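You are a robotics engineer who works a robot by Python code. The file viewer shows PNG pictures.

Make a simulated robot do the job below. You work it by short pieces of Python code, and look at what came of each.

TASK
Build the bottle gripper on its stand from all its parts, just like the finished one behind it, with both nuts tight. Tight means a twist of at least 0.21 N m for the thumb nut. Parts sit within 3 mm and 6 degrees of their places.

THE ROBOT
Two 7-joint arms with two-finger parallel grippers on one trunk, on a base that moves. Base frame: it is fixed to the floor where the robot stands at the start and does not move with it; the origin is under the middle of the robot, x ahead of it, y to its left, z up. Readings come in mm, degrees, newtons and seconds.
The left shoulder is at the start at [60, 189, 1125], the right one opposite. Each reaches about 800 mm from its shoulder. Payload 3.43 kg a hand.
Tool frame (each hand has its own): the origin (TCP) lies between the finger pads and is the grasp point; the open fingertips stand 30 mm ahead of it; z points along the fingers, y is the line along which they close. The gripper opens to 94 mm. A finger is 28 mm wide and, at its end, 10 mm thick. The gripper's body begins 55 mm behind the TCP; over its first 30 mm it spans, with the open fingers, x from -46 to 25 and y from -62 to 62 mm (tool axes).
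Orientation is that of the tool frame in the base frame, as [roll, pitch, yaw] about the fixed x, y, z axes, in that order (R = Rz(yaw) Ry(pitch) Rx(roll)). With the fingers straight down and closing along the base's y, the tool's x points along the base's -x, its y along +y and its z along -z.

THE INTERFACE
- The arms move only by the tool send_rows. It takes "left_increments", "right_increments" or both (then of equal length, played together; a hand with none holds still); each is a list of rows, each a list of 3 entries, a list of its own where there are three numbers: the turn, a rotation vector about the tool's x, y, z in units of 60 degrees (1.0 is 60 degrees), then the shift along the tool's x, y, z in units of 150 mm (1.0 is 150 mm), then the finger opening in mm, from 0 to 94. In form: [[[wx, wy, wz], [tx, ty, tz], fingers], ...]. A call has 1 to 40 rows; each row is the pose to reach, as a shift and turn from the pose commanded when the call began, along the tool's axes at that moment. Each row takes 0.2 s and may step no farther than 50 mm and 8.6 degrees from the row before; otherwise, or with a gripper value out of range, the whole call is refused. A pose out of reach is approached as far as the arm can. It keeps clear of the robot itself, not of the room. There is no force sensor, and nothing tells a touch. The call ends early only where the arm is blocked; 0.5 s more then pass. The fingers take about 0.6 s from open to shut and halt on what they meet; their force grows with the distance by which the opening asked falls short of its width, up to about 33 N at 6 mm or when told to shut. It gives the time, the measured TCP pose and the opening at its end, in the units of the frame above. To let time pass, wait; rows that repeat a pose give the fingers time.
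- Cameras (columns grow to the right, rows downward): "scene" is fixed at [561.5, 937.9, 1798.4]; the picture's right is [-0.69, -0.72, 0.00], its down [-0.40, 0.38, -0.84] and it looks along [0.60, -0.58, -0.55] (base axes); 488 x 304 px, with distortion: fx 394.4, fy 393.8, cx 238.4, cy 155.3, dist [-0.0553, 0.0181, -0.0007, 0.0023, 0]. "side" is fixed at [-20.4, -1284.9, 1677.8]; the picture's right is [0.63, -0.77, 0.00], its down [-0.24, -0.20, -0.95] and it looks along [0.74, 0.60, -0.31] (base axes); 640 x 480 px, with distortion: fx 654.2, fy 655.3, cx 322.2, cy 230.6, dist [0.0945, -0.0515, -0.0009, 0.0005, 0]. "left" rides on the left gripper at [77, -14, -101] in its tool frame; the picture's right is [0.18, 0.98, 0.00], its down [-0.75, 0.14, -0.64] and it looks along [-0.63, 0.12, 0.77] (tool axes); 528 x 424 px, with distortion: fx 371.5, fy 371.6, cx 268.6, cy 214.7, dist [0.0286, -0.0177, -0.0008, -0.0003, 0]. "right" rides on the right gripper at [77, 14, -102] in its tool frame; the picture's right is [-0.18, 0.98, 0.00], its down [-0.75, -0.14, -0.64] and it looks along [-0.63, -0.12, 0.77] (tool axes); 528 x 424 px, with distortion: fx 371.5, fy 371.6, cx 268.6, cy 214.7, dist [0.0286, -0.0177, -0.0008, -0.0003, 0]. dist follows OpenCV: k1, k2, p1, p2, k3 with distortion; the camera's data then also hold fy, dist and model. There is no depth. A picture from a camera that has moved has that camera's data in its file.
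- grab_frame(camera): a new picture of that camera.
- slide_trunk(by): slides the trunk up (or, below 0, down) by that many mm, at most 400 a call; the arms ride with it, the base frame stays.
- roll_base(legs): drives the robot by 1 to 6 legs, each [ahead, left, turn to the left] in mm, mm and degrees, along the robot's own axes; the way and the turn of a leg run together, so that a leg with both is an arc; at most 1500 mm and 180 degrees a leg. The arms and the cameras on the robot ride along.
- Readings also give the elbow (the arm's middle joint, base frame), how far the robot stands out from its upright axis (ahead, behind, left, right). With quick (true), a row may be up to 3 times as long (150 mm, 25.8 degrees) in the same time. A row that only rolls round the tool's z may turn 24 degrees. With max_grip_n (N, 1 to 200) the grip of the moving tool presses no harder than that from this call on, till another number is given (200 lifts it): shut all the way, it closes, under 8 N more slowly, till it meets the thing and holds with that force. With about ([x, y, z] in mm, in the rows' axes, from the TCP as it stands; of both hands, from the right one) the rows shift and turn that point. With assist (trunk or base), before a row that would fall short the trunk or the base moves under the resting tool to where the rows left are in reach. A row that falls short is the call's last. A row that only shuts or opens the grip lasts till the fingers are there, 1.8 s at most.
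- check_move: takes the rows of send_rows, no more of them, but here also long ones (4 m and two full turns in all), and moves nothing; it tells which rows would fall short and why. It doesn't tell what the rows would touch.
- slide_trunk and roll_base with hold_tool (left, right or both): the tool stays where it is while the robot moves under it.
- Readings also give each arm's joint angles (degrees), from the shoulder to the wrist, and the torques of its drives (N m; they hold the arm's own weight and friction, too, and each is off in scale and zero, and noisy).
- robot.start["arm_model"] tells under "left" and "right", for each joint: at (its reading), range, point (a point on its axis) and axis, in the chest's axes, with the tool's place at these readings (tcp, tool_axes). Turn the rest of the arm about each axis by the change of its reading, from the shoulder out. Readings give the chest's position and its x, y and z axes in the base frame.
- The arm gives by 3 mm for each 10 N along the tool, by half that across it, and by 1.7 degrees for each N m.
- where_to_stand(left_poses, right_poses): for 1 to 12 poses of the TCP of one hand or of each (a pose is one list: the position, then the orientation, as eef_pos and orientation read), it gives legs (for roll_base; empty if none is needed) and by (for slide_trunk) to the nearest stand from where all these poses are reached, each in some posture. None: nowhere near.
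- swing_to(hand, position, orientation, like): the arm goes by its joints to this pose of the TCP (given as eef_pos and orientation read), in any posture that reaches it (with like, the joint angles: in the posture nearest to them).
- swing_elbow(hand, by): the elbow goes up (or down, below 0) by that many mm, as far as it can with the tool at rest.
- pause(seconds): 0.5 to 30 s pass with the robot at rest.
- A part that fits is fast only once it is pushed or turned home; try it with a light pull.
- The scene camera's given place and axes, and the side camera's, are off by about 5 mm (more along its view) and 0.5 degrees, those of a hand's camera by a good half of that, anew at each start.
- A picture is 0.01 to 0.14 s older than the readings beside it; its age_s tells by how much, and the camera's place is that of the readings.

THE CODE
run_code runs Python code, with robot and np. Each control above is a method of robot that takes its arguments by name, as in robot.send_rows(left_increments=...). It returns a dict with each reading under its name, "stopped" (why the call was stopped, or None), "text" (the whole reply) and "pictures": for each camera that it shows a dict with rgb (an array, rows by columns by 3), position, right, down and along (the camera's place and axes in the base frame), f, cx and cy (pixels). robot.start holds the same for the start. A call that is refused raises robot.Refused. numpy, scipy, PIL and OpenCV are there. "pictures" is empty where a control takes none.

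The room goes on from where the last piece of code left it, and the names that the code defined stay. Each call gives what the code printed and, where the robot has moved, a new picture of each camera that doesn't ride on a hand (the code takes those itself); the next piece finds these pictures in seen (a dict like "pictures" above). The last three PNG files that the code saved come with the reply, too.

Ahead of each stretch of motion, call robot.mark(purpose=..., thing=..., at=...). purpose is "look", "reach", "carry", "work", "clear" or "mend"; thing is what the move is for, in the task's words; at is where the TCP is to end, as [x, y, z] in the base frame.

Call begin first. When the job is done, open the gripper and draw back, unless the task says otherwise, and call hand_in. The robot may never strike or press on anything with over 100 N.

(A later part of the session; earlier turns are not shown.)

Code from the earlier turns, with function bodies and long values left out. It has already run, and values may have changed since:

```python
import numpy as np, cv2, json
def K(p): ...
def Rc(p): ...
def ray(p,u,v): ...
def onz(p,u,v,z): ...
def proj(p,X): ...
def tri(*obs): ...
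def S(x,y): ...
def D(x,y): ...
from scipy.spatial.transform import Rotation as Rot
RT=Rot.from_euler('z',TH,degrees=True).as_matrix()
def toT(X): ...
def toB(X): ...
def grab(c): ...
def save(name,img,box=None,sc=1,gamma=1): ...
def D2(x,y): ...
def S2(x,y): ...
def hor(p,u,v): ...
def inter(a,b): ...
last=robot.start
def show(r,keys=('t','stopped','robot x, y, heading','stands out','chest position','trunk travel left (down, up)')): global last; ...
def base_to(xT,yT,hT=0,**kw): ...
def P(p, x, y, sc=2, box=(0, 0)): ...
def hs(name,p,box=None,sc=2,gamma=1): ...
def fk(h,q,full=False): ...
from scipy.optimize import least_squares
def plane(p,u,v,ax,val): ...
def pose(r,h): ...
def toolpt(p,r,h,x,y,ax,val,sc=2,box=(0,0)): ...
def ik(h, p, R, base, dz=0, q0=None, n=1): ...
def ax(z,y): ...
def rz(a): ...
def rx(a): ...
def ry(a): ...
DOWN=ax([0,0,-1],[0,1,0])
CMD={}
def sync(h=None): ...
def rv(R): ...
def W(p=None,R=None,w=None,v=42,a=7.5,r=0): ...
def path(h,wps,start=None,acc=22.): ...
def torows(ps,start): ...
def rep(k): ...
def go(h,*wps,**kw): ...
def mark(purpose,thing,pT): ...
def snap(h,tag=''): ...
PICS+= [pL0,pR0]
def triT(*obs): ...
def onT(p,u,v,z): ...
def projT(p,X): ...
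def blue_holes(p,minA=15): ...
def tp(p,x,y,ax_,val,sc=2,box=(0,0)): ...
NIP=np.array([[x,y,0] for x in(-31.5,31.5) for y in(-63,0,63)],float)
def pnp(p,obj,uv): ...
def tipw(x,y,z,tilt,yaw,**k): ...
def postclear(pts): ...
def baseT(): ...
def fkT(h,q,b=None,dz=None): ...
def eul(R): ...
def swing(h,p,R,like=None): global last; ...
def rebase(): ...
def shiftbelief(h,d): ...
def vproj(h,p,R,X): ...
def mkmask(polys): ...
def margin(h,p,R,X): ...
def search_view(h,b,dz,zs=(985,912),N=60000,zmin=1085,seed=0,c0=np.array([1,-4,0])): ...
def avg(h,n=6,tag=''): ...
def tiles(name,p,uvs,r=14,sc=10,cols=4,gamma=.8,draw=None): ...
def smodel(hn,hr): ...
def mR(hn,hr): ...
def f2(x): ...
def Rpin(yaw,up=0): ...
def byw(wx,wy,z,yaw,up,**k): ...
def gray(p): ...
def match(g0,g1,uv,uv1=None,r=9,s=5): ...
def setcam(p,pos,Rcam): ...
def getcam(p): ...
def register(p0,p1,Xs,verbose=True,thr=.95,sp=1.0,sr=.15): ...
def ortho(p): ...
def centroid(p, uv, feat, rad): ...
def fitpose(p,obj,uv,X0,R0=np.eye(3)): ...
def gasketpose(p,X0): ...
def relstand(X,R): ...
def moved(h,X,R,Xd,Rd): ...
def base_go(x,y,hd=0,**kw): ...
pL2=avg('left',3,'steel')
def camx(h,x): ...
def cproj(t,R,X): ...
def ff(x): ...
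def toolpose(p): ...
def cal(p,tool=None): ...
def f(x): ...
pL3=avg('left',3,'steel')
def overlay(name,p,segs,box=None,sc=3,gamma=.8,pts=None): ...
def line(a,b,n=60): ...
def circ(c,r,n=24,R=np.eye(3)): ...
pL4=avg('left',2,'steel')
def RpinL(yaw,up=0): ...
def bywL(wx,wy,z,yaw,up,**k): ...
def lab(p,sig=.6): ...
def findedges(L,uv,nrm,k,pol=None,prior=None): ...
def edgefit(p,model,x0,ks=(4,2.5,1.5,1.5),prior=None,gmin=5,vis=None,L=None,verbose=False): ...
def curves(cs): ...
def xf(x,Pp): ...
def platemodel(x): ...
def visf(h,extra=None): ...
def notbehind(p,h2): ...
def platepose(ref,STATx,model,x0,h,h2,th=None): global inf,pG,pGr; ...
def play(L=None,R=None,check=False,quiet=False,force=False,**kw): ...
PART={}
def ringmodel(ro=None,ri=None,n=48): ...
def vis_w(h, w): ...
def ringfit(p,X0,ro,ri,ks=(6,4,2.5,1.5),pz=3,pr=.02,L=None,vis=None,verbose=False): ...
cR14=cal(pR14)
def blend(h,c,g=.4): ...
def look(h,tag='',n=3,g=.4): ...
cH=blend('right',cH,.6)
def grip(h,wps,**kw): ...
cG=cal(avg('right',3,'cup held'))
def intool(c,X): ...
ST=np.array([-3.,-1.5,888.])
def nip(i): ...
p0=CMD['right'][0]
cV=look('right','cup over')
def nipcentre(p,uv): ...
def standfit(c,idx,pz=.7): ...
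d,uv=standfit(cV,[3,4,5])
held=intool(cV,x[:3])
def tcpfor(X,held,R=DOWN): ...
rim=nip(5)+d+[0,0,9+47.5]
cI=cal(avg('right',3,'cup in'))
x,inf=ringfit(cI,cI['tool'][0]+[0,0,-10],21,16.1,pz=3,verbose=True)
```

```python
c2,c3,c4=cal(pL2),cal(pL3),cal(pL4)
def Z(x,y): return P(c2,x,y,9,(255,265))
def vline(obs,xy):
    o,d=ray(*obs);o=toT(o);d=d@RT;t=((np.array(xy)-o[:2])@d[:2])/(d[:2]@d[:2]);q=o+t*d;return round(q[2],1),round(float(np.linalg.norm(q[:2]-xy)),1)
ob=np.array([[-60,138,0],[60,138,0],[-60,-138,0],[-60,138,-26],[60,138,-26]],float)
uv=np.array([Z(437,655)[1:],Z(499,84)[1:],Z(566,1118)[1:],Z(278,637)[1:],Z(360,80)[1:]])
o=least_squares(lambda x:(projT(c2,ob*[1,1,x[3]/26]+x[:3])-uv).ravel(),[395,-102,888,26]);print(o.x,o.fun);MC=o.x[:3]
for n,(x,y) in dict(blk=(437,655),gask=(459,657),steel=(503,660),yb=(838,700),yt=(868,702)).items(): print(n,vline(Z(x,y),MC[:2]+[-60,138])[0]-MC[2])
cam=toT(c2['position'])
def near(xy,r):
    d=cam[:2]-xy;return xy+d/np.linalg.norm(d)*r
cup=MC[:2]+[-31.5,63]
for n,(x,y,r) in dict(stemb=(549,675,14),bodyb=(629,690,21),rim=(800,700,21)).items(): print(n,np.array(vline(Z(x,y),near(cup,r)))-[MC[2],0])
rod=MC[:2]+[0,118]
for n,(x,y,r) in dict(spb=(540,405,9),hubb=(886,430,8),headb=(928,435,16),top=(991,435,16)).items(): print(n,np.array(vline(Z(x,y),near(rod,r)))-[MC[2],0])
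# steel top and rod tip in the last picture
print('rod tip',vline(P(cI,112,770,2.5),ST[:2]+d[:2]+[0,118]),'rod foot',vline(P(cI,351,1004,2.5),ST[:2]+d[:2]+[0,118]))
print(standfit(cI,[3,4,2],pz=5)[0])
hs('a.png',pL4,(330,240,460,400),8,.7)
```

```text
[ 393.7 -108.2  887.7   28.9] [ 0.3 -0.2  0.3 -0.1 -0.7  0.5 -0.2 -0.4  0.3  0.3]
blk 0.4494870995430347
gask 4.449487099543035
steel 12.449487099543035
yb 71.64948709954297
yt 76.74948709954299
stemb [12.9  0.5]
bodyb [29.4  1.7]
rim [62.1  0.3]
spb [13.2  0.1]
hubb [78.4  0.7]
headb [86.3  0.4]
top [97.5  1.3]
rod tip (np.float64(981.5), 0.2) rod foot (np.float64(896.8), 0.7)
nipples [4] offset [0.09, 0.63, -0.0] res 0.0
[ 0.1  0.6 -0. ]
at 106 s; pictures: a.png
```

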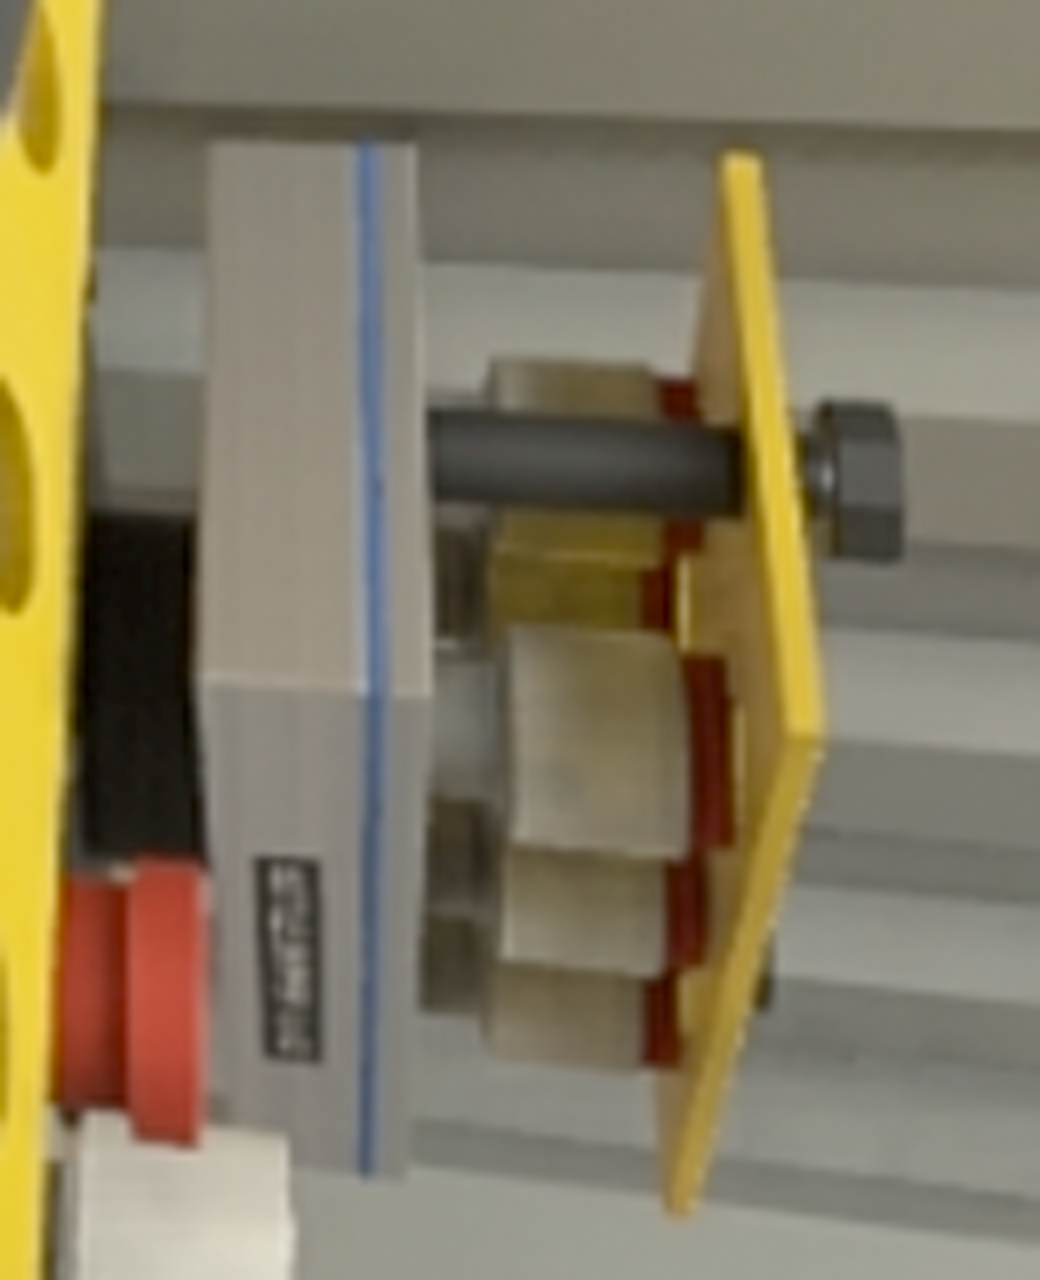

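```python
ST=ST+[0,.9,0]
def leave_to(target,w_open,w_next,up,relax=3,R=DOWN,zc=None,thing='white cup',prev='white cup'):
    p0,R0,_=CMD['right'];st=(p0+[0,0,relax],R0,w_open)
    zc=zc or p0[2]+up
    ps=[(p0+[0,0,relax],R0,0.)][:0]+[st]
    ps1=path('right',[W([p0[0],p0[1],zc],v=26,r=16),W([target[0],target[1],max(target[2]+40,(zc+target[2])/2)],R,w_next,r=45),W(target,v=24)],start=st)
    mark('clear',prev,st[0]);play(R=ps,quiet=True)
    mark('reach',thing,np.array(target)-[0,0,35]);play(R=ps1)
def cup_hover(k):
    c=look('right',k+' hover');x,inf=ringfit(c,[*PART[k][:2],874.3],21,16.1,ks=(8,5,2.5,1.5),pz=1.5,verbose=True);print(k,x[:3],x[:3]-PART[k])
    overlay('a.png',c,[circ(x[:3],x[3],48),circ(x[:3],x[4],48)],sc=2);assert inf['inl']>55;return x[:3]
leave_to([*PART['w3'][:2],918],54,60,48)
Xc=cup_hover('w3')
```

```text
right t 109.2 at [242.8 -48.9 919.4] err [-2.8 -0.3  1.4] rot err [0.1, -0.3, -0.1] w 59.9 q [-1.4, 45.8, 17.1, 70.3, 0.1, 46.4, 1.8] tq [-0.64, -16.39, -9.69, -3.73, -0.03, -0.08, 0.03] chest z 1133.5
  blend [-2.3, -0.7, 1.5] [0.1, -0.29, -0.07]
edges 95 of 96 med res 0.14 inl 91
w3 [245.2 -47.7 875. ] [-0.4  0.9  1. ]
at 109 s; pictures: scene, side, a.png
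```

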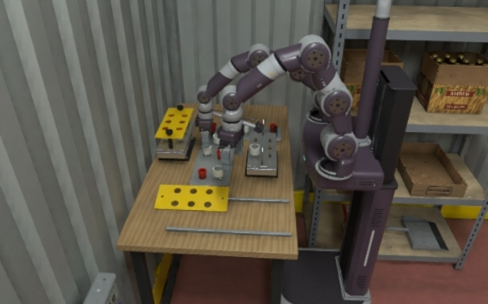

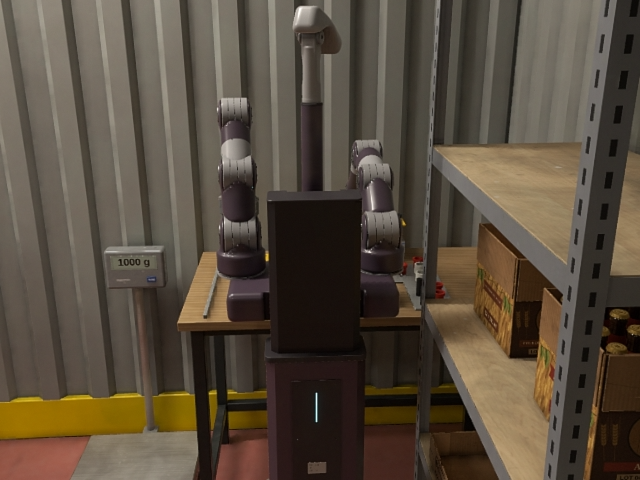

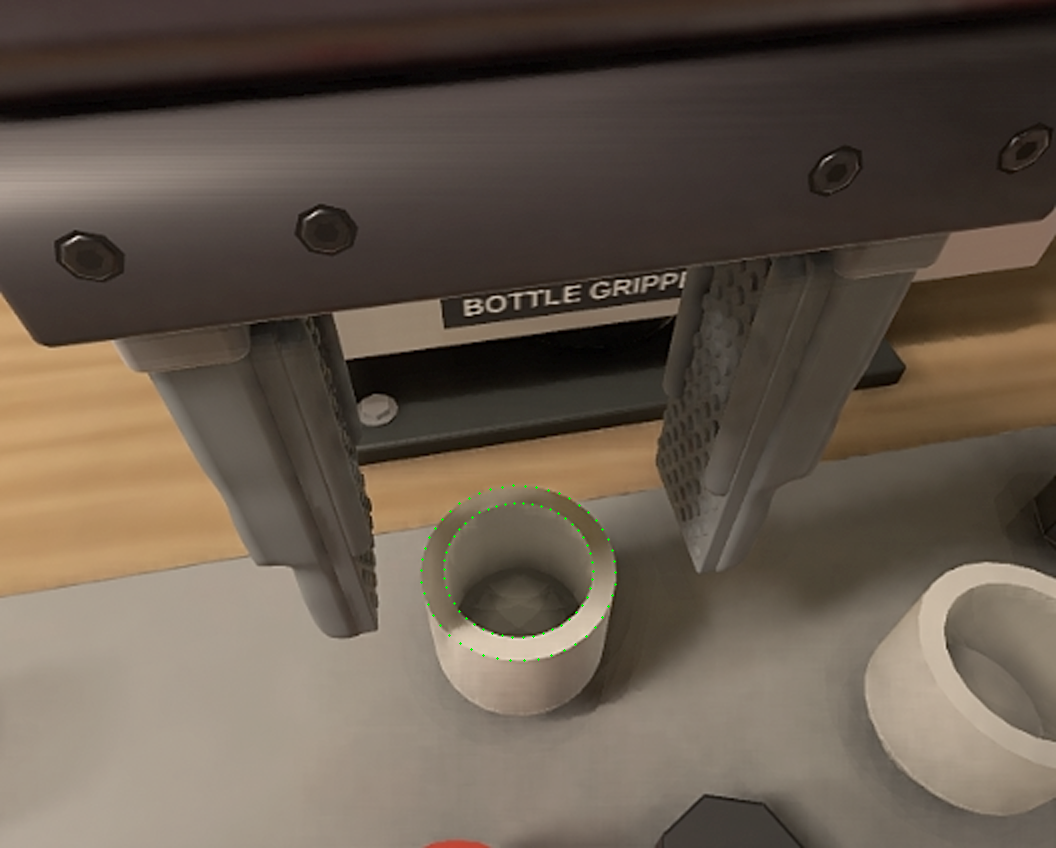

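```python
def cup_pick(Xc,i,dx=32,z=102,via=None):
    grip('right',[W(Xc+[0,0,10],DOWN,56,v=15)],quiet=True);print('w',last['right_gripper_width'])
    assert 38<last['right_gripper_width']<43
    mark('carry','white cup',nip(i)+[0,0,70]);p0=CMD['right'][0]
    go('right',W(p0+[0,0,75],v=30,r=35),*(via or []),W(nip(i)+[dx,0,z],DOWN))
    c=look('right','cup over')
    x,inf=ringfit(c,c['tool'][0]+[0,0,-10],21,16.1,pz=3,verbose=True);held=intool(c,x[:3]);print('held',held.round(2).tolist())
    overlay('a.png',c,[circ(x[:3],x[3],48)]+[circ(nip(j)+[0,0,26],2,12) for j in range(6)],sc=2)
    return c,held
def cup_set(c,held,i,idx,via=None):
    d,uv=standfit(c,idx);assert np.linalg.norm(d)<4
    rim=nip(i)+d+[0,0,60]
    go('right',*(via or []),W(tcpfor(rim+[0,0,26],held),DOWN,r=6,v=20),W(tcpfor(rim+[0,0,-1.5],held),v=6))
    cI=cal(avg('right',3,'cup in'))
    x,inf=ringfit(cI,cI['tool'][0]+[0,0,-10],21,16.1,pz=3,verbose=True);print('rim',x[:3]-nip(i),'held',intool(cI,x[:3]).round(2).tolist(),'err',cI['tool'][0]-CMD['right'][0])
    hs('b.png',cI,None,2,.7);return x[:3]-nip(i)
cV,held=cup_pick(Xc,4)
print(standfit(cV,[3,4]))
```

```text
w 40.7
right t 113.4 at [ 61.1  -2.3 992.3] err [ 0.6 -1.7  2.3] rot err [0.0, 0.2, -0.1] w 40.7 q [-11.3, 6.4, 28.4, 111.2, 0.0, 34.0, 11.8] tq [-0.09, -9.12, -7.81, -3.23, -0.08, -0.08, 0.0] chest z 1133.4
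  blend [0.9, -1.3, 1.2] [-0.01, 0.16, -0.09]
edges 65 of 96 med res 0.12 inl 62
held [1.22, 0.27, 9.96]
nipples [3, 4] offset [0.36, -1.9, 0.36] res 0.14
(array([ 0.4, -1.9,  0.4]), array([[115.4,  63.7],
       [249.1,  36.7]]))
at 113 s; pictures: scene, side, a.png
```

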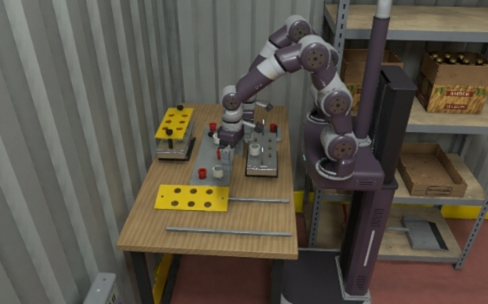

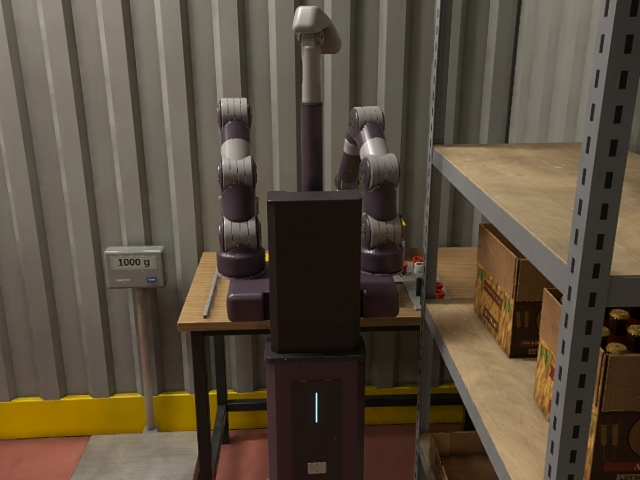

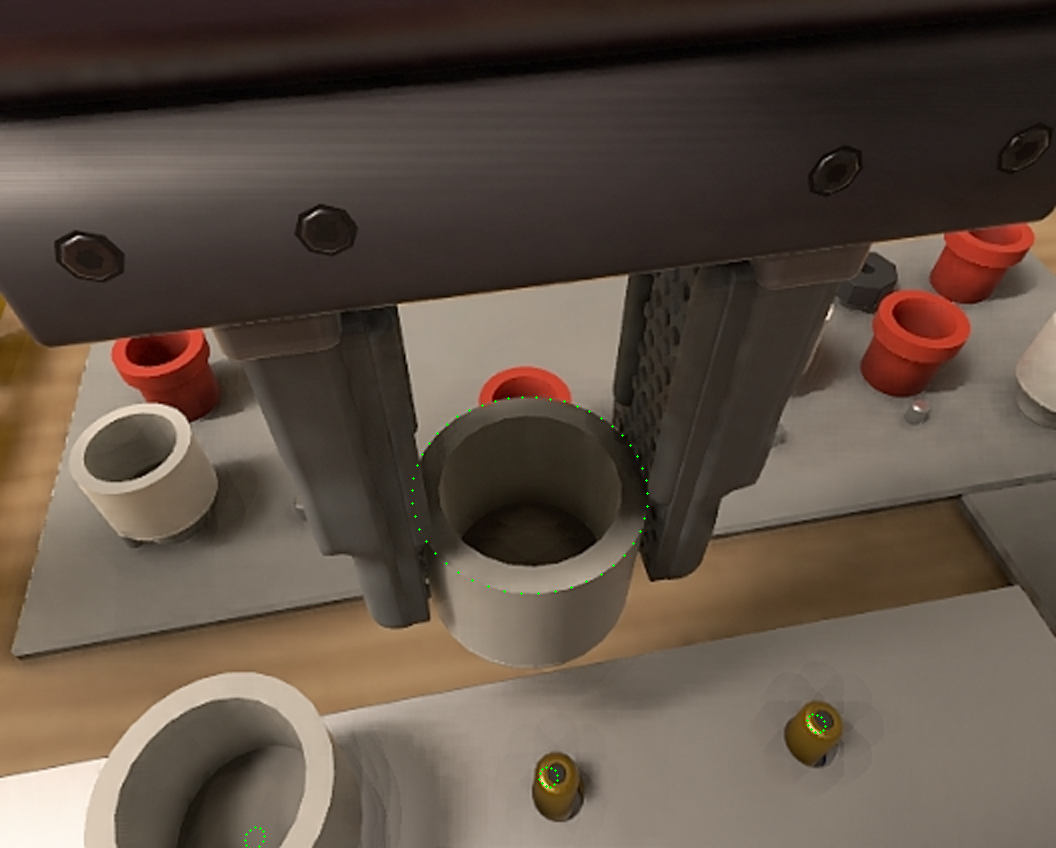

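```python
def lowarc(c,top,r,L0,a0=135,a1=225):
    def m(x):
        A,B=curves([('c',np.array([0,x[1],-x[0]]),r,24,a0,a1)]);return A+top,B+top
    x,inf=edgefit(c,m,[L0,0],ks=(4,2.5,1.5),prior=np.array([5,1]),vis=vis_w(c['h'],c['w']));return x.round(2).tolist(),inf['inl']
for c in [p for p in PICS if p['tag'] in('cup held','cup over')]:
    c=cal(c);x,inf=ringfit(c,c['tool'][0]+[0,0,-10],21,16.1,pz=3);print(lowarc(c,x[:3],21,33))
e=cup_set(cV,held,4,[3,4])
```

```text
([32.4, -0.45], np.int64(23))
([32.25, -0.35], np.int64(20))
([31.87, -0.39], np.int64(24))
nipples [3, 4] offset [0.36, -1.9, 0.36] res 0.14
right t 115.1 at [ 30.   -1.1 958.8] err [-0.1  1.7  2. ] rot err [0.0, 0.2, -0.1] w 40.7 q [-12.3, 5.5, 33.2, 116.2, 0.2, 25.1, 12.6] tq [0.12, -6.19, -5.35, -1.57, -0.12, -0.06, -0.01] chest z 1133.6
edges 60 of 96 med res 0.12 inl 57
rim [ 0.6  0.  60.9] held [1.17, 0.28, 10.03] err [0.2 1.9 2.1]
at 115 s; pictures: scene, side, b.png
```

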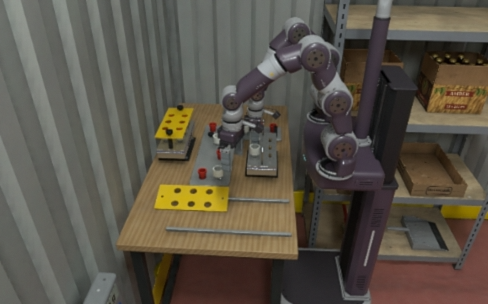

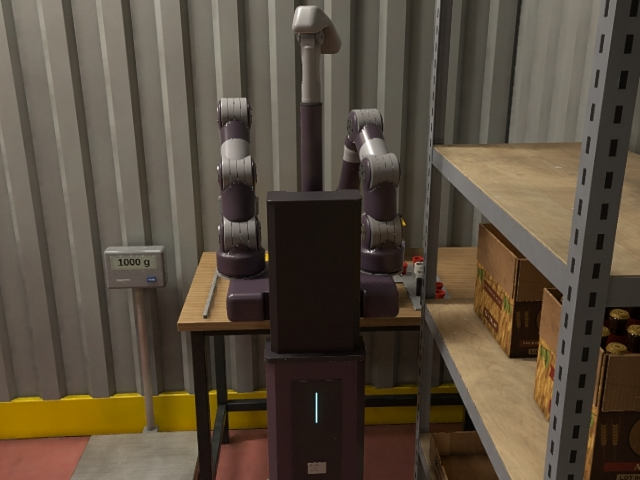

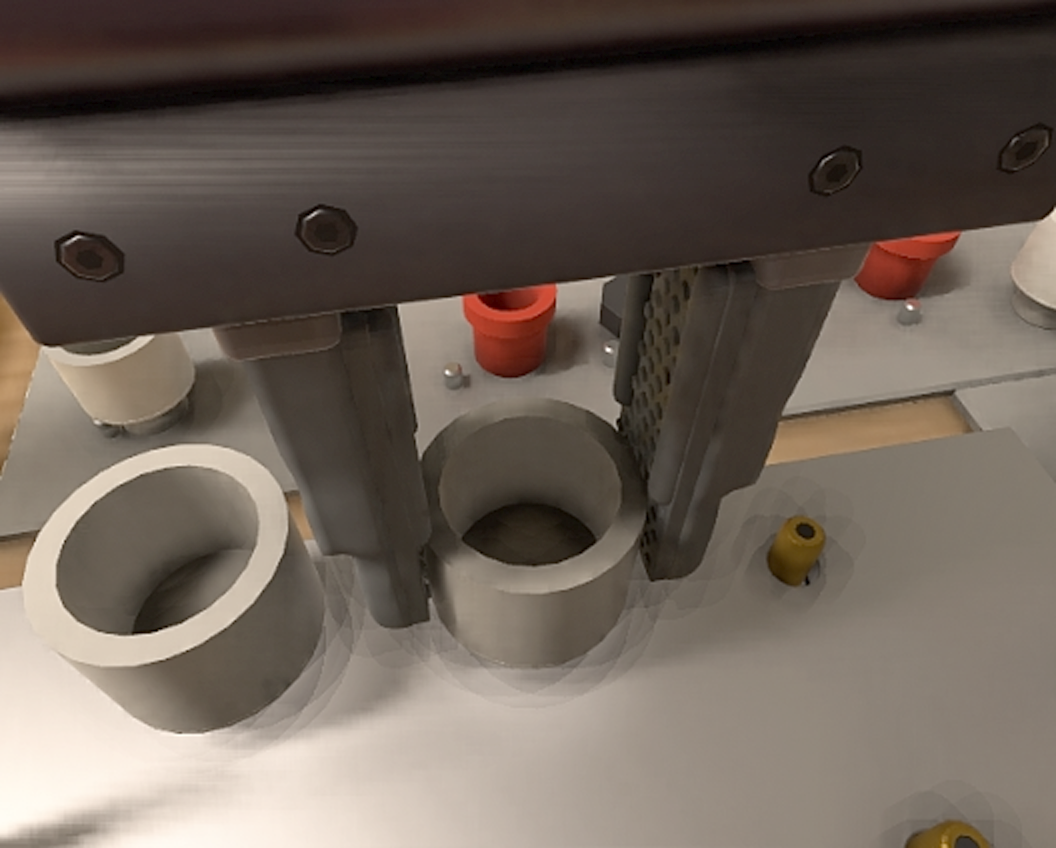

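```python
leave_to([*PART['w4'][:2],918],54,58,48,relax=1.5)
Xc=cup_hover('w4')
cV,held=cup_pick(Xc,3)
e=cup_set(cV,held,3,[3])
```

```text
right t 118.2 at [ 208.7 -144.8  916.2] err [ 1.5 -0.2 -1.8] rot err [0.0, 0.3, 0.0] w 58.7 q [10.2, 39.9, 21.3, 76.8, -0.1, 41.9, -9.8] tq [-0.22, -15.35, -9.33, -3.46, 0.03, -0.03, -0.04] chest z 1132.6
  blend [1.8, -0.1, -1.6] [-0.02, 0.25, 0.01]
edges 94 of 96 med res 0.1 inl 94
w4 [ 208.3 -142.8  874.5] [1.1 1.8 0.5]
w 39.9
right t 121.7 at [ 56.8 -62.9 989.5] err [-3.7  0.7 -0.5] rot err [0.1, 0.0, 0.1] w 39.9 q [-0.1, 4.4, 29.8, 112.8, 0.0, 32.9, 0.5] tq [-0.13, -8.24, -7.92, -3.35, 0.05, 0.04, -0.02] chest z 1133.0
  blend [-2.6, 1.3, -0.4] [0.05, -0.02, 0.05]
edges 63 of 96 med res 0.12 inl 61
held [0.04, 0.22, 9.86]
nipples [3] offset [-0.67, -0.29, 0.0] res 0.0
right t 123.5 at [ 28.9 -64.4 958.1] err [ 1.  -0.3  1.7] rot err [0.1, -0.1, 0.1] w 39.9 q [0.2, 3.5, 34.6, 117.6, 0.0, 24.2, 0.2] tq [-0.17, -7.38, -6.3, -1.47, 0.09, 0.21, -0.01] chest z 1133.1
edges 60 of 96 med res 0.13 inl 60
rim [ 0.3  0.3 60.6] held [0.19, 0.27, 9.59] err [1.1 0.5 1.9]
at 124 s; pictures: scene, side, a.png, b.png
```

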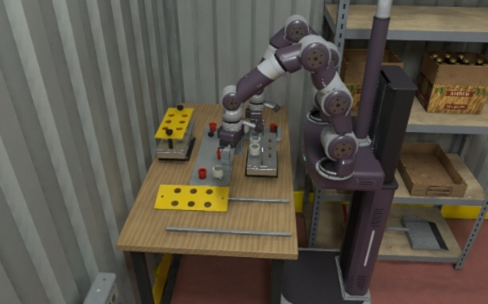

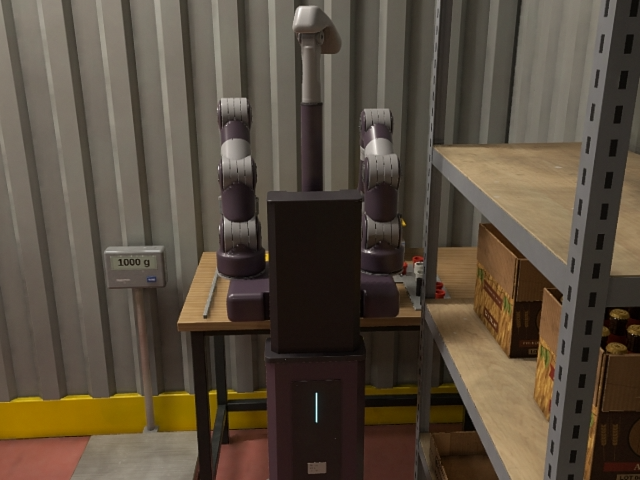

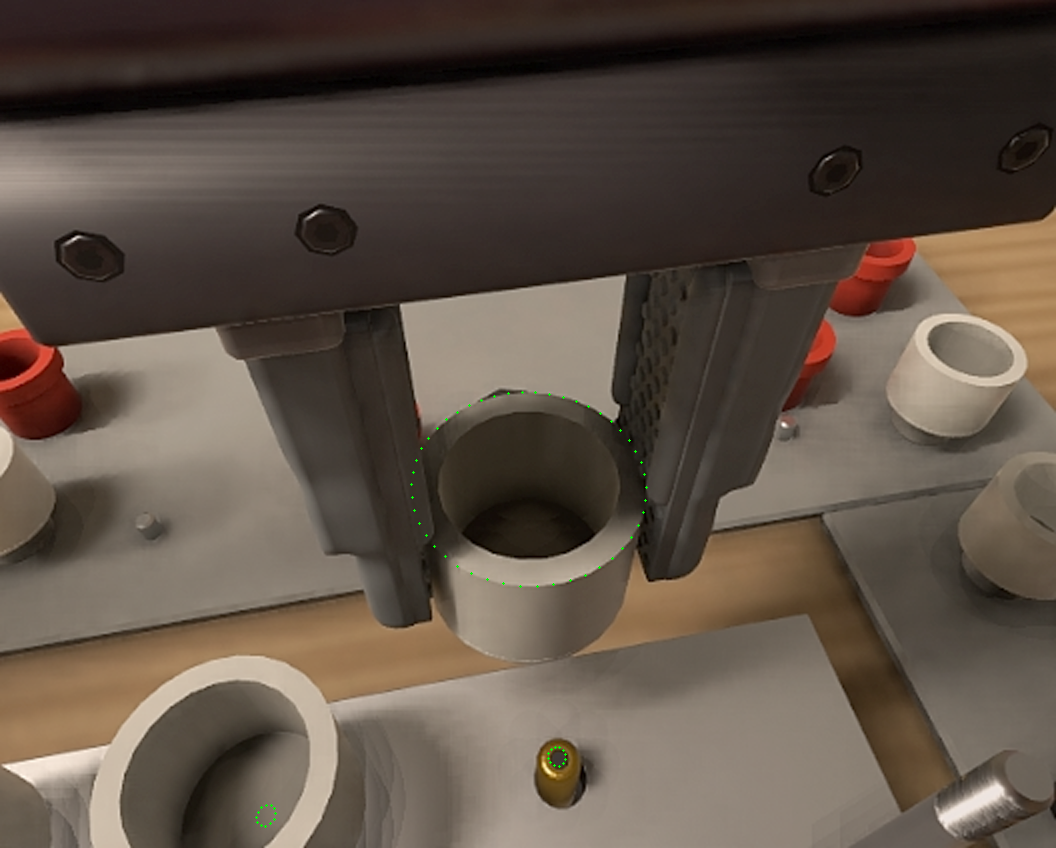

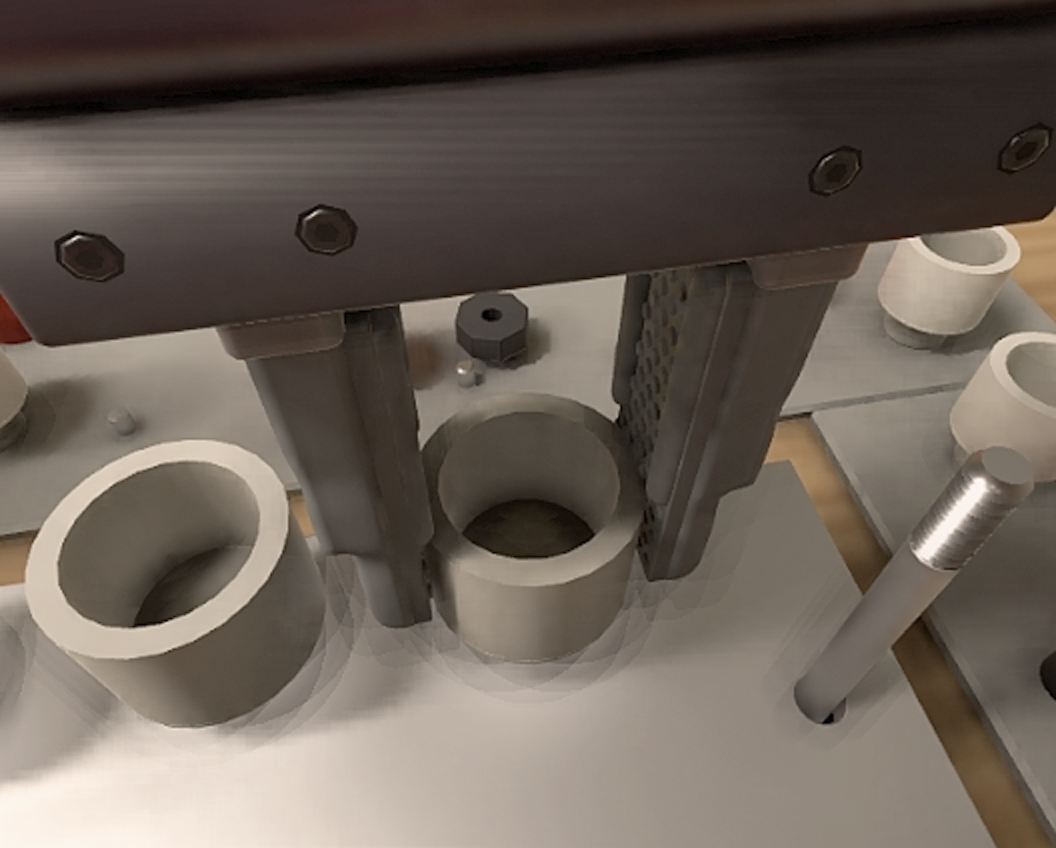

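```python
OB={}
def cyl(k,xy,r,top): OB[k]=('c',np.array(xy[:2],float),r,top)
def box(k,lo,hi,top): OB[k]=('b',np.array(lo,float),np.array(hi,float),top)
for k,r,t in [('w1',21,875),('w5',21,875),('w6',21,875)]+[(f'r{i}',19,865) for i in range(1,7)]+[('s1',9,886),('s2',9,886),('n1',17,846),('n2',17,846)]: cyl(k,PART[k],r,t)
cyl('rodR',ST[:2]+[0,-118],4,982);cyl('rodL',ST[:2]+[0,118],4,982)
for i in(3,4,5): cyl(f'c{i}',nip(i),21,949)
for i in(0,1,2): cyl(f'c{i}',nip(i),4.5,914)
box('block',ST[:2]-[60,138],ST[:2]+[60,138],898.5);box('model',[332,-246],[456,36],986);box('table',[-135,-610],[490,515],821);box('board',[128,-337],[289,178],825);box('board2',[-94,-335],[130,-202],825)
box('shelf',[-1200,-620],[-281,-176],2000);box('yellow',[125,205],[405,335],850)
def grid(x,y,z,n=(3,3,3)): return np.array([[a,b_,c] for a in np.linspace(*x,n[0]) for b_ in np.linspace(*y,n[1]) for c in np.linspace(*z,n[2])])
def toolpts(w,h='right',held=None):
    G=[]
    for sg in(1,-1):
        G+=[grid((-14,14),(sg*w/2,sg*(w/2+10)),(0,30),(8,3,4)),grid((-14,14),(sg*(w/2-2),sg*(w/2+15)),(-55,0),(8,4,6))]
    G+=[grid((-46,25),(-62,62),(-115,-55),(12,20,2)),grid((65,102),(-5,32) if h=='right' else (-32,5),(-125,-88),(5,5,2))]
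    if held:
        for r,z in held: G.append(circ([0,0,z],r,24));G.append(circ([0,0,z],r/2,8))
    return np.vstack(G)
def clearance(ps,h='right',held=None,wfix=None,skip=(),start=None):
    ps=[start or CMD[h]]+list(ps);res={}
    for (a,Ra,wa),(b_,Rb,wb) in zip(ps[:-1],ps[1:]):
        for t in(.25,.5,.75,1):
            R=Ra@Rot.from_rotvec(t*rv(Ra.T@Rb)).as_matrix();Q=toolpts(wfix or wa+t*(wb-wa),h,held)@R.T+a+t*(b_-a)
            for k,o in OB.items():
                if k in skip: continue
                dh=np.linalg.norm(Q[:,:2]-o[1],axis=1)-o[2] if o[0]=='c' else np.linalg.norm(np.maximum(np.maximum(o[1]-Q[:,:2],Q[:,:2]-o[2]),0),axis=1)
                dv=Q[:,2]-o[3];d=np.where((dh<=0)&(dv<=0),np.maximum(dv,dh if o[0]=='c' else -1e3),np.hypot(np.maximum(dh,0),np.maximum(dv,0))).min()
                res[k]=min(res.get(k,1e9),d)
    return sorted([(round(float(v),1),k) for k,v in res.items()])[:4]
def safe(ps,mn=3,**k):
    c=clearance(ps,**k);print('  clear',c);assert c[0][0]>=mn,c;return ps
CUPH=[(21,10),(21,26),(21,43),(14,60)]
def leave_to(target,w_open,w_next,zc,via=(),relax=1.5,R=DOWN,thing='white cup',prev='white cup',skip=()):
    p0,R0,_=CMD['right'];st=(p0+[0,0,relax],R0,w_open)
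    ps1=path('right',[W([p0[0],p0[1],zc],v=26,r=16),*via,W([target[0],target[1],target[2]+40],R,w_next,r=40),W(target,v=24)],start=st)
    safe(ps1,skip=skip,start=st);t=play(R=[st]+ps1,check=True);assert 'every row' in t,t
    mark('clear',prev,st[0]);play(R=[st],quiet=True)
    mark('reach',thing,np.array(target)-[0,0,35]);play(R=ps1)
def cup_pick(k,Xc,i,dx=20,z=132,via=None):
    ps=path('right',[W(Xc+[0,0,10],DOWN,56,v=15)]);safe(ps,skip=(k,),mn=2)
    p,R,_=ps[-1];st=(p,R,0.)
    ps2=path('right',[W(p+[0,0,75],v=30,r=35),*(via or []),W(nip(i)+[dx,0,z],DOWN)],start=st);safe(ps2,held=CUPH,wfix=41,skip=(k,),start=st)
    t=play(R=ps+ps2,check=True);assert 'every row' in t,t
    play(R=ps+[st],quiet=True);print('w',last['right_gripper_width']);assert 38<last['right_gripper_width']<43;OB.pop(k)
    mark('carry','white cup',nip(i)+[0,0,70]);play(R=ps2)
    c=look('right','cup over')
    x,inf=ringfit(c,c['tool'][0]+[0,0,-10],21,16.1,pz=3,verbose=True);held=intool(c,x[:3]);print('held',held.round(2).tolist(),lowarc(c,x[:3],21,32))
    overlay('a.png',c,[circ(x[:3],x[3],48)]+[circ(nip(j)+[0,0,26],2,12) for j in range(6)],sc=2)
    return c,held
leave_to([*PART['w1'][:2],918],54,60,1005,via=[W([75,-30,1005],r=30)],skip=('c3',))
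Xc=cup_hover('w1')
```

```text
clear [(5.5, 'c4'), (15.8, 'w1'), (17.0, 'rodR'), (32.1, 'block')]
right t 126.5 at [173.4 121.4 920. ] err [0.  1.5 2. ] rot err [-0.0, -0.0, 0.0] w 59.8 q [-23.5, 38.6, 22.2, 77.4, -0.3, 41.6, 24.1] tq [0.0, -15.43, -9.28, -3.42, 0.04, -0.05, -0.02] chest z 1132.8
  blend [-0.9, 1.6, 1.7] [-0.07, -0.03, 0.0]
edges 51 of 96 med res 0.49 inl 26
w1 [168.  121.9 888.2] [-5.4  2.  13.7]
Traceback (most recent call last):
  File "code77", line 52, in <module>
    Xc=cup_hover('w1')
  File "code73", line 12, in cup_hover
    overlay('a.png',c,[circ(x[:3],x[3],48),circ(x[:3],x[4],48)],sc=2);assert inf['inl']>55;return x[:3]
                                                                             ^^^^^^^^^^^^^
AssertionError
at 127 s; pictures: scene, side, a.png
```

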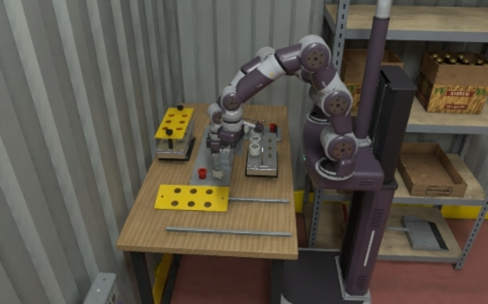

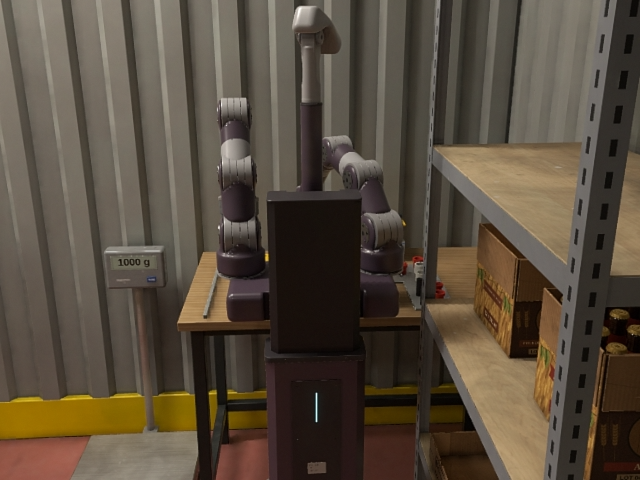

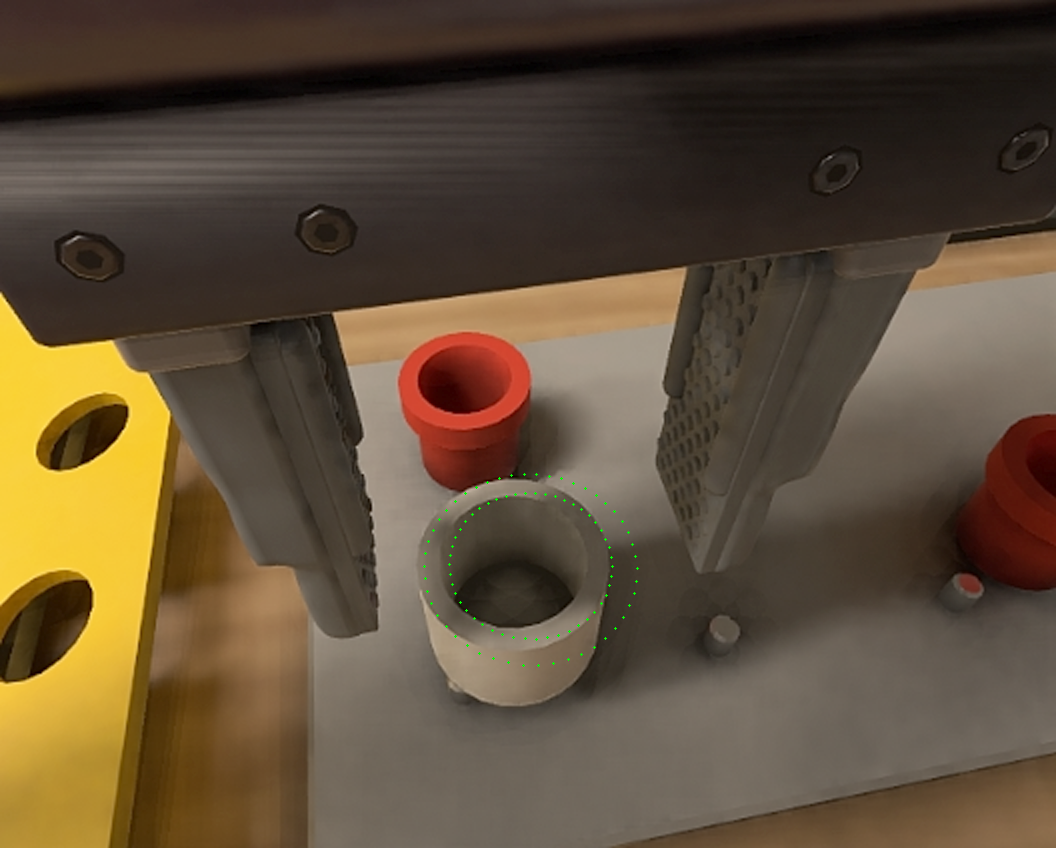

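```python
def gradimg(L):
    gx=np.stack([cv2.Sobel(L[...,i].astype(np.float32),cv2.CV_32F,1,0,ksize=3)/8 for i in range(3)],-1);gy=np.stack([cv2.Sobel(L[...,i].astype(np.float32),cv2.CV_32F,0,1,ksize=3)/8 for i in range(3)],-1);return gx,gy
def ringfind(c,X0,ro,ri,rng=7,dz=(0,),pz=1.5,verbose=True):
    L=lab(c);gx,gy=gradimg(np.stack([cv2.GaussianBlur(c['rgb'][...,i].astype(np.float32),(0,0),1.) for i in range(3)],-1));vis=vis_w(c['h'],c['w'])
    A,B=curves([('c',np.zeros(3),ro,40),('c',np.zeros(3),ri,40)]);best=(-1,)
    X0=np.array(X0,float);t=projT(c,B+X0)-projT(c,A+X0);t/=np.linalg.norm(t,axis=1)[:,None];n=np.c_[t[:,1],-t[:,0]]
    for z in dz:
      for a in np.arange(-rng,rng+.1,.7):
        offs=np.array([[a,b_,z] for b_ in np.arange(-rng,rng+.1,.7)]);uv=projT(c,(A[None]+X0+offs[:,None]).reshape(-1,3))
        i=np.clip(uv.round().astype(int),0,[527,423]);nn=np.tile(n,(len(offs),1))
        g=np.linalg.norm(gx[i[:,1],i[:,0]]*nn[:,:1]+gy[i[:,1],i[:,0]]*nn[:,1:],axis=1)*vis(uv)
        sc_=np.sqrt(g).reshape(len(offs),-1).sum(1);j=sc_.argmax()
        if sc_[j]>best[0]: best=(sc_[j],X0+offs[j])
    x,inf=ringfit(c,best[1],ro,ri,ks=(2.5,2,1.5),pz=pz,L=L,vis=vis,verbose=verbose);return x,inf
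def cup_hover(k,c=None):
    c=c or look('right',k+' hover');x,inf=ringfind(c,[*PART[k][:2],874.5],21,16.1);print(k,x[:3],x[:3]-PART[k])
    overlay('a.png',c,[circ(x[:3],x[3],48),circ(x[:3],x[4],48)],sc=2);assert inf['inl']>55 and abs(x[2]-874.5)<3;return x[:3]
Xc=cup_hover('w1',cal(PICS[-1],CMD['right'][:2]))
```

```text
edges 90 of 96 med res 0.1 inl 88
w1 [176.7 123.9 874.6] [3.3 4.  0.1]
at 127 s; pictures: a.png
```

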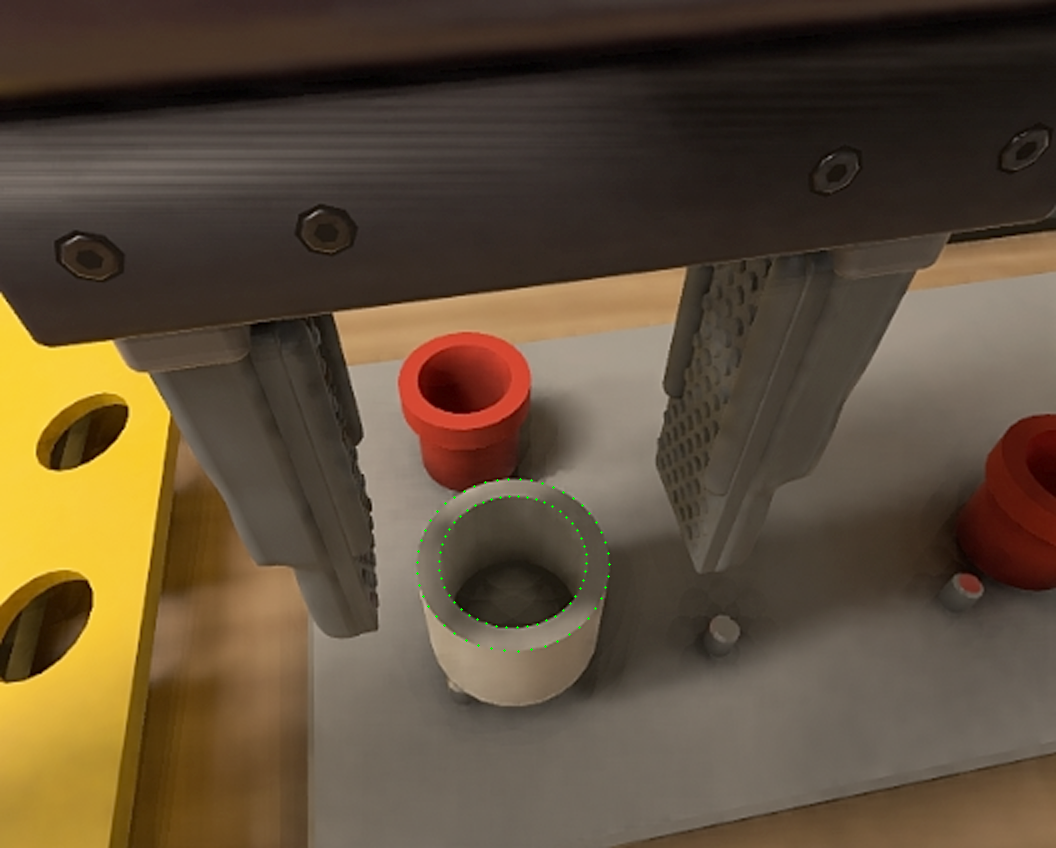

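```python
cV,held=cup_pick('w1',Xc,2,via=[W([110,80,1022],r=35)])
print(standfit(cV,[0,1,2]))
```

```text
clear [(29.6, 'board'), (33.6, 'table'), (37.2, 'r1'), (43.4, 'yellow')]
  clear [(2.0, 'board'), (6.0, 'table'), (11.2, 'c5'), (18.8, 'rodL')]
Traceback (most recent call last):
  File "code79", line 2, in <module>
    cV,held=cup_pick('w1',Xc,2,via=[W([110,80,1022],r=35)])
            ~~~~~~~~^^^^^^^^^^^^^^^^^^^^^^^^^^^^^^^^^^^^^^^
  File "code77", line 43, in cup_pick
    ps2=path('right',[W(p+[0,0,75],v=30,r=35),*(via or []),W(nip(i)+[dx,0,z],DOWN)],start=st);safe(ps2,held=CUPH,wfix=41,skip=(k,),start=st)
                                                                                              ~~~~^^^^^^^^^^^^^^^^^^^^^^^^^^^^^^^^^^^^^^^^^^
  File "code77", line 32, in safe
    c=clearance(ps,**k);print('  clear',c);assert c[0][0]>=mn,c;return ps
                                                  ^^^^^^^^^^^
AssertionError: [(2.0, 'board'), (6.0, 'table'), (11.2, 'c5'), (18.8, 'rodL')]
at 127 s; pictures: none, as the robot has not moved
```

```python
_safe=safe
def safe(ps,mn=3,**k):
    if k.get('held'): k['skip']=tuple(k.get('skip',()))+('board','board2','table')
    return _safe(ps,mn,**k)
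cV,held=cup_pick('w1',Xc,2,via=[W([110,80,1022],r=35)])
print(standfit(cV,[0,1,2]))
```

```text
clear [(29.6, 'board'), (33.6, 'table'), (37.2, 'r1'), (43.4, 'yellow')]
  clear [(11.2, 'c5'), (18.8, 'rodL'), (23.7, 'r1'), (35.4, 'c4')]
w 40.7
right t 130.6 at [ -15.    60.5 1018.4] err [-0.5 -1.9 -1.6] rot err [-0.3, -0.3, -0.1] w 40.7 q [-27.9, -5.4, 29.7, 120.6, -0.6, 34.9, 28.9] tq [-0.49, -6.31, -7.5, -3.54, 0.06, -0.01, -0.02] chest z 1137.0
  blend [0.3, -1.5, -1.5] [-0.24, -0.27, -0.13]
edges 65 of 96 med res 0.16 inl 65
held [0.98, 0.26, 9.29] ([32.36, -0.31], np.int64(23))
nipples [0, 1, 2] offset [-0.42, 0.47, 0.81] res 0.19
(array([-0.4,  0.5,  0.8]), array([[ 38.3,  88.9],
       [146.3,  68.1],
       [261.5,  45.1]]))
at 131 s; pictures: scene, side, a.png
```

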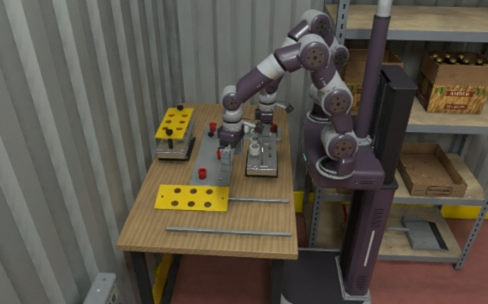

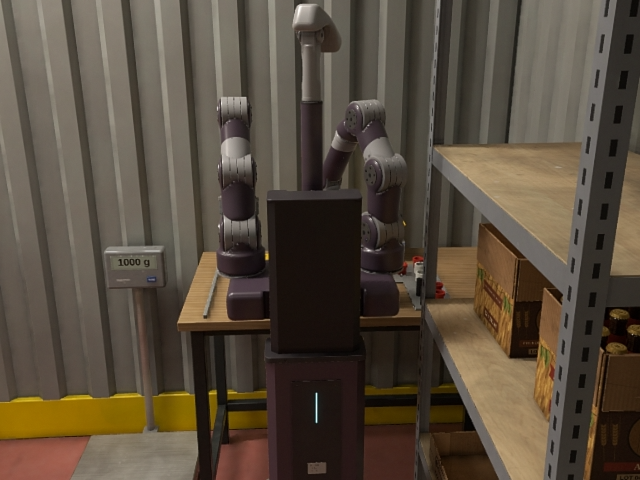

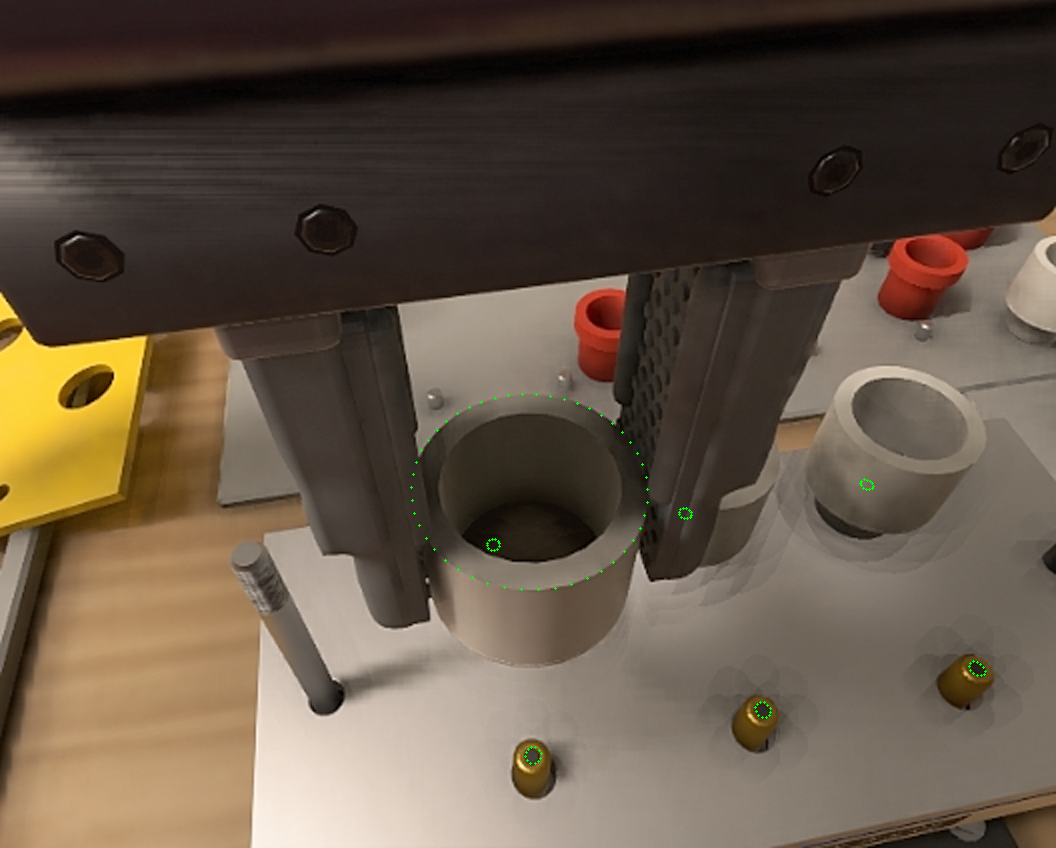

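```python
def cup_set(c,held,i,idx):
    d,uv=standfit(c,idx);assert np.linalg.norm(d)<4
    rim=nip(i)+d+[0,0,60.3]
    ps=path('right',[W(tcpfor(rim+[0,0,42],held),DOWN,r=12,v=22),W(tcpfor(rim+[0,0,22],held),v=14,r=3),W(tcpfor(rim+[0,0,-1.7],held),v=6)])
    safe(ps,held=CUPH[:3],wfix=41,skip=(f'c{i}',));play(R=ps)
    cI=cal(avg('right',3,'cup in'))
    x,inf=ringfit(cI,cI['tool'][0]+[0,0,-10],21,16.1,pz=3,verbose=True);e=x[:3]-nip(i);print('rim',e,'held',intool(cI,x[:3]).round(2).tolist(),'err',cI['tool'][0]-CMD['right'][0])
    hs('b.png',cI,None,2,.7);assert abs(e[2]-60.4)<2.2;cyl(f'c{i}',nip(i),21,949);return e
e=cup_set(cV,held,2,[0,1,2])
PART['w5']=np.array([160.,-266,874.5]);PART['w6']=np.array([85.,-256,874.5])
for k in('w5','w6'):
    c=cal([p for p in PICS if p['tag']=='cup over'][2]);x,inf=ringfind(c,PART[k],21,16.1,rng=8,pz=.5);print(k,x[:3])
    if inf['inl']>35: PART[k]=x[:3];cyl(k,x,21,875)
leave_to([*PART['w5'][:2],918],54,60,1012,via=[W([70,-70,1012],r=40)],skip=('c2',))
Xc=cup_hover('w5')
```

```text
nipples [0, 1, 2] offset [-0.42, 0.47, 0.81] res 0.19
  clear [(15.2, 'block'), (18.9, 'c5'), (21.7, 'rodL'), (31.0, 'c1')]
right t 132.6 at [-32.3  62.3 955.9] err [ 1.6 -0.4 -0.8] rot err [0.1, -0.1, 0.5] w 40.7 q [-30.0, -0.8, 37.5, 122.1, -0.1, 20.9, 30.1] tq [-0.78, -6.7, -6.91, -2.64, -0.11, -0.08, 0.02] chest z 1136.9
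edges 63 of 96 med res 0.15 inl 60
rim [ 1.   0.3 59.6] held [1.07, 0.31, 9.11] err [ 1.5 -0.2  0. ]
edges 96 of 96 med res 0.09 inl 95
w5 [ 161.6 -266.6  874.2]
edges 32 of 96 med res 0.08 inl 28
w6 [  88.2 -256.6  874.5]
  clear [(15.8, 'w5'), (17.2, 'rodL'), (23.8, 'r3'), (27.5, 'c1')]
right t 137.3 at [ 162.6 -267.9  916.9] err [ 1.1 -1.3 -1.1] rot err [0.2, -0.2, 0.2] w 59.7 q [26.4, 38.5, 23.2, 77.3, 0.2, 40.8, -26.5] tq [-0.55, -15.31, -9.29, -3.45, -0.02, -0.08, 0.06] chest z 1137.6
  blend [1.3, -0.3, -0.1] [0.21, -0.14, 0.21]
edges 92 of 96 med res 0.11 inl 91
w5 [ 161.2 -265.6  874.4] [-0.4  1.   0.1]
at 137 s; pictures: scene, side, b.png, a.png
```

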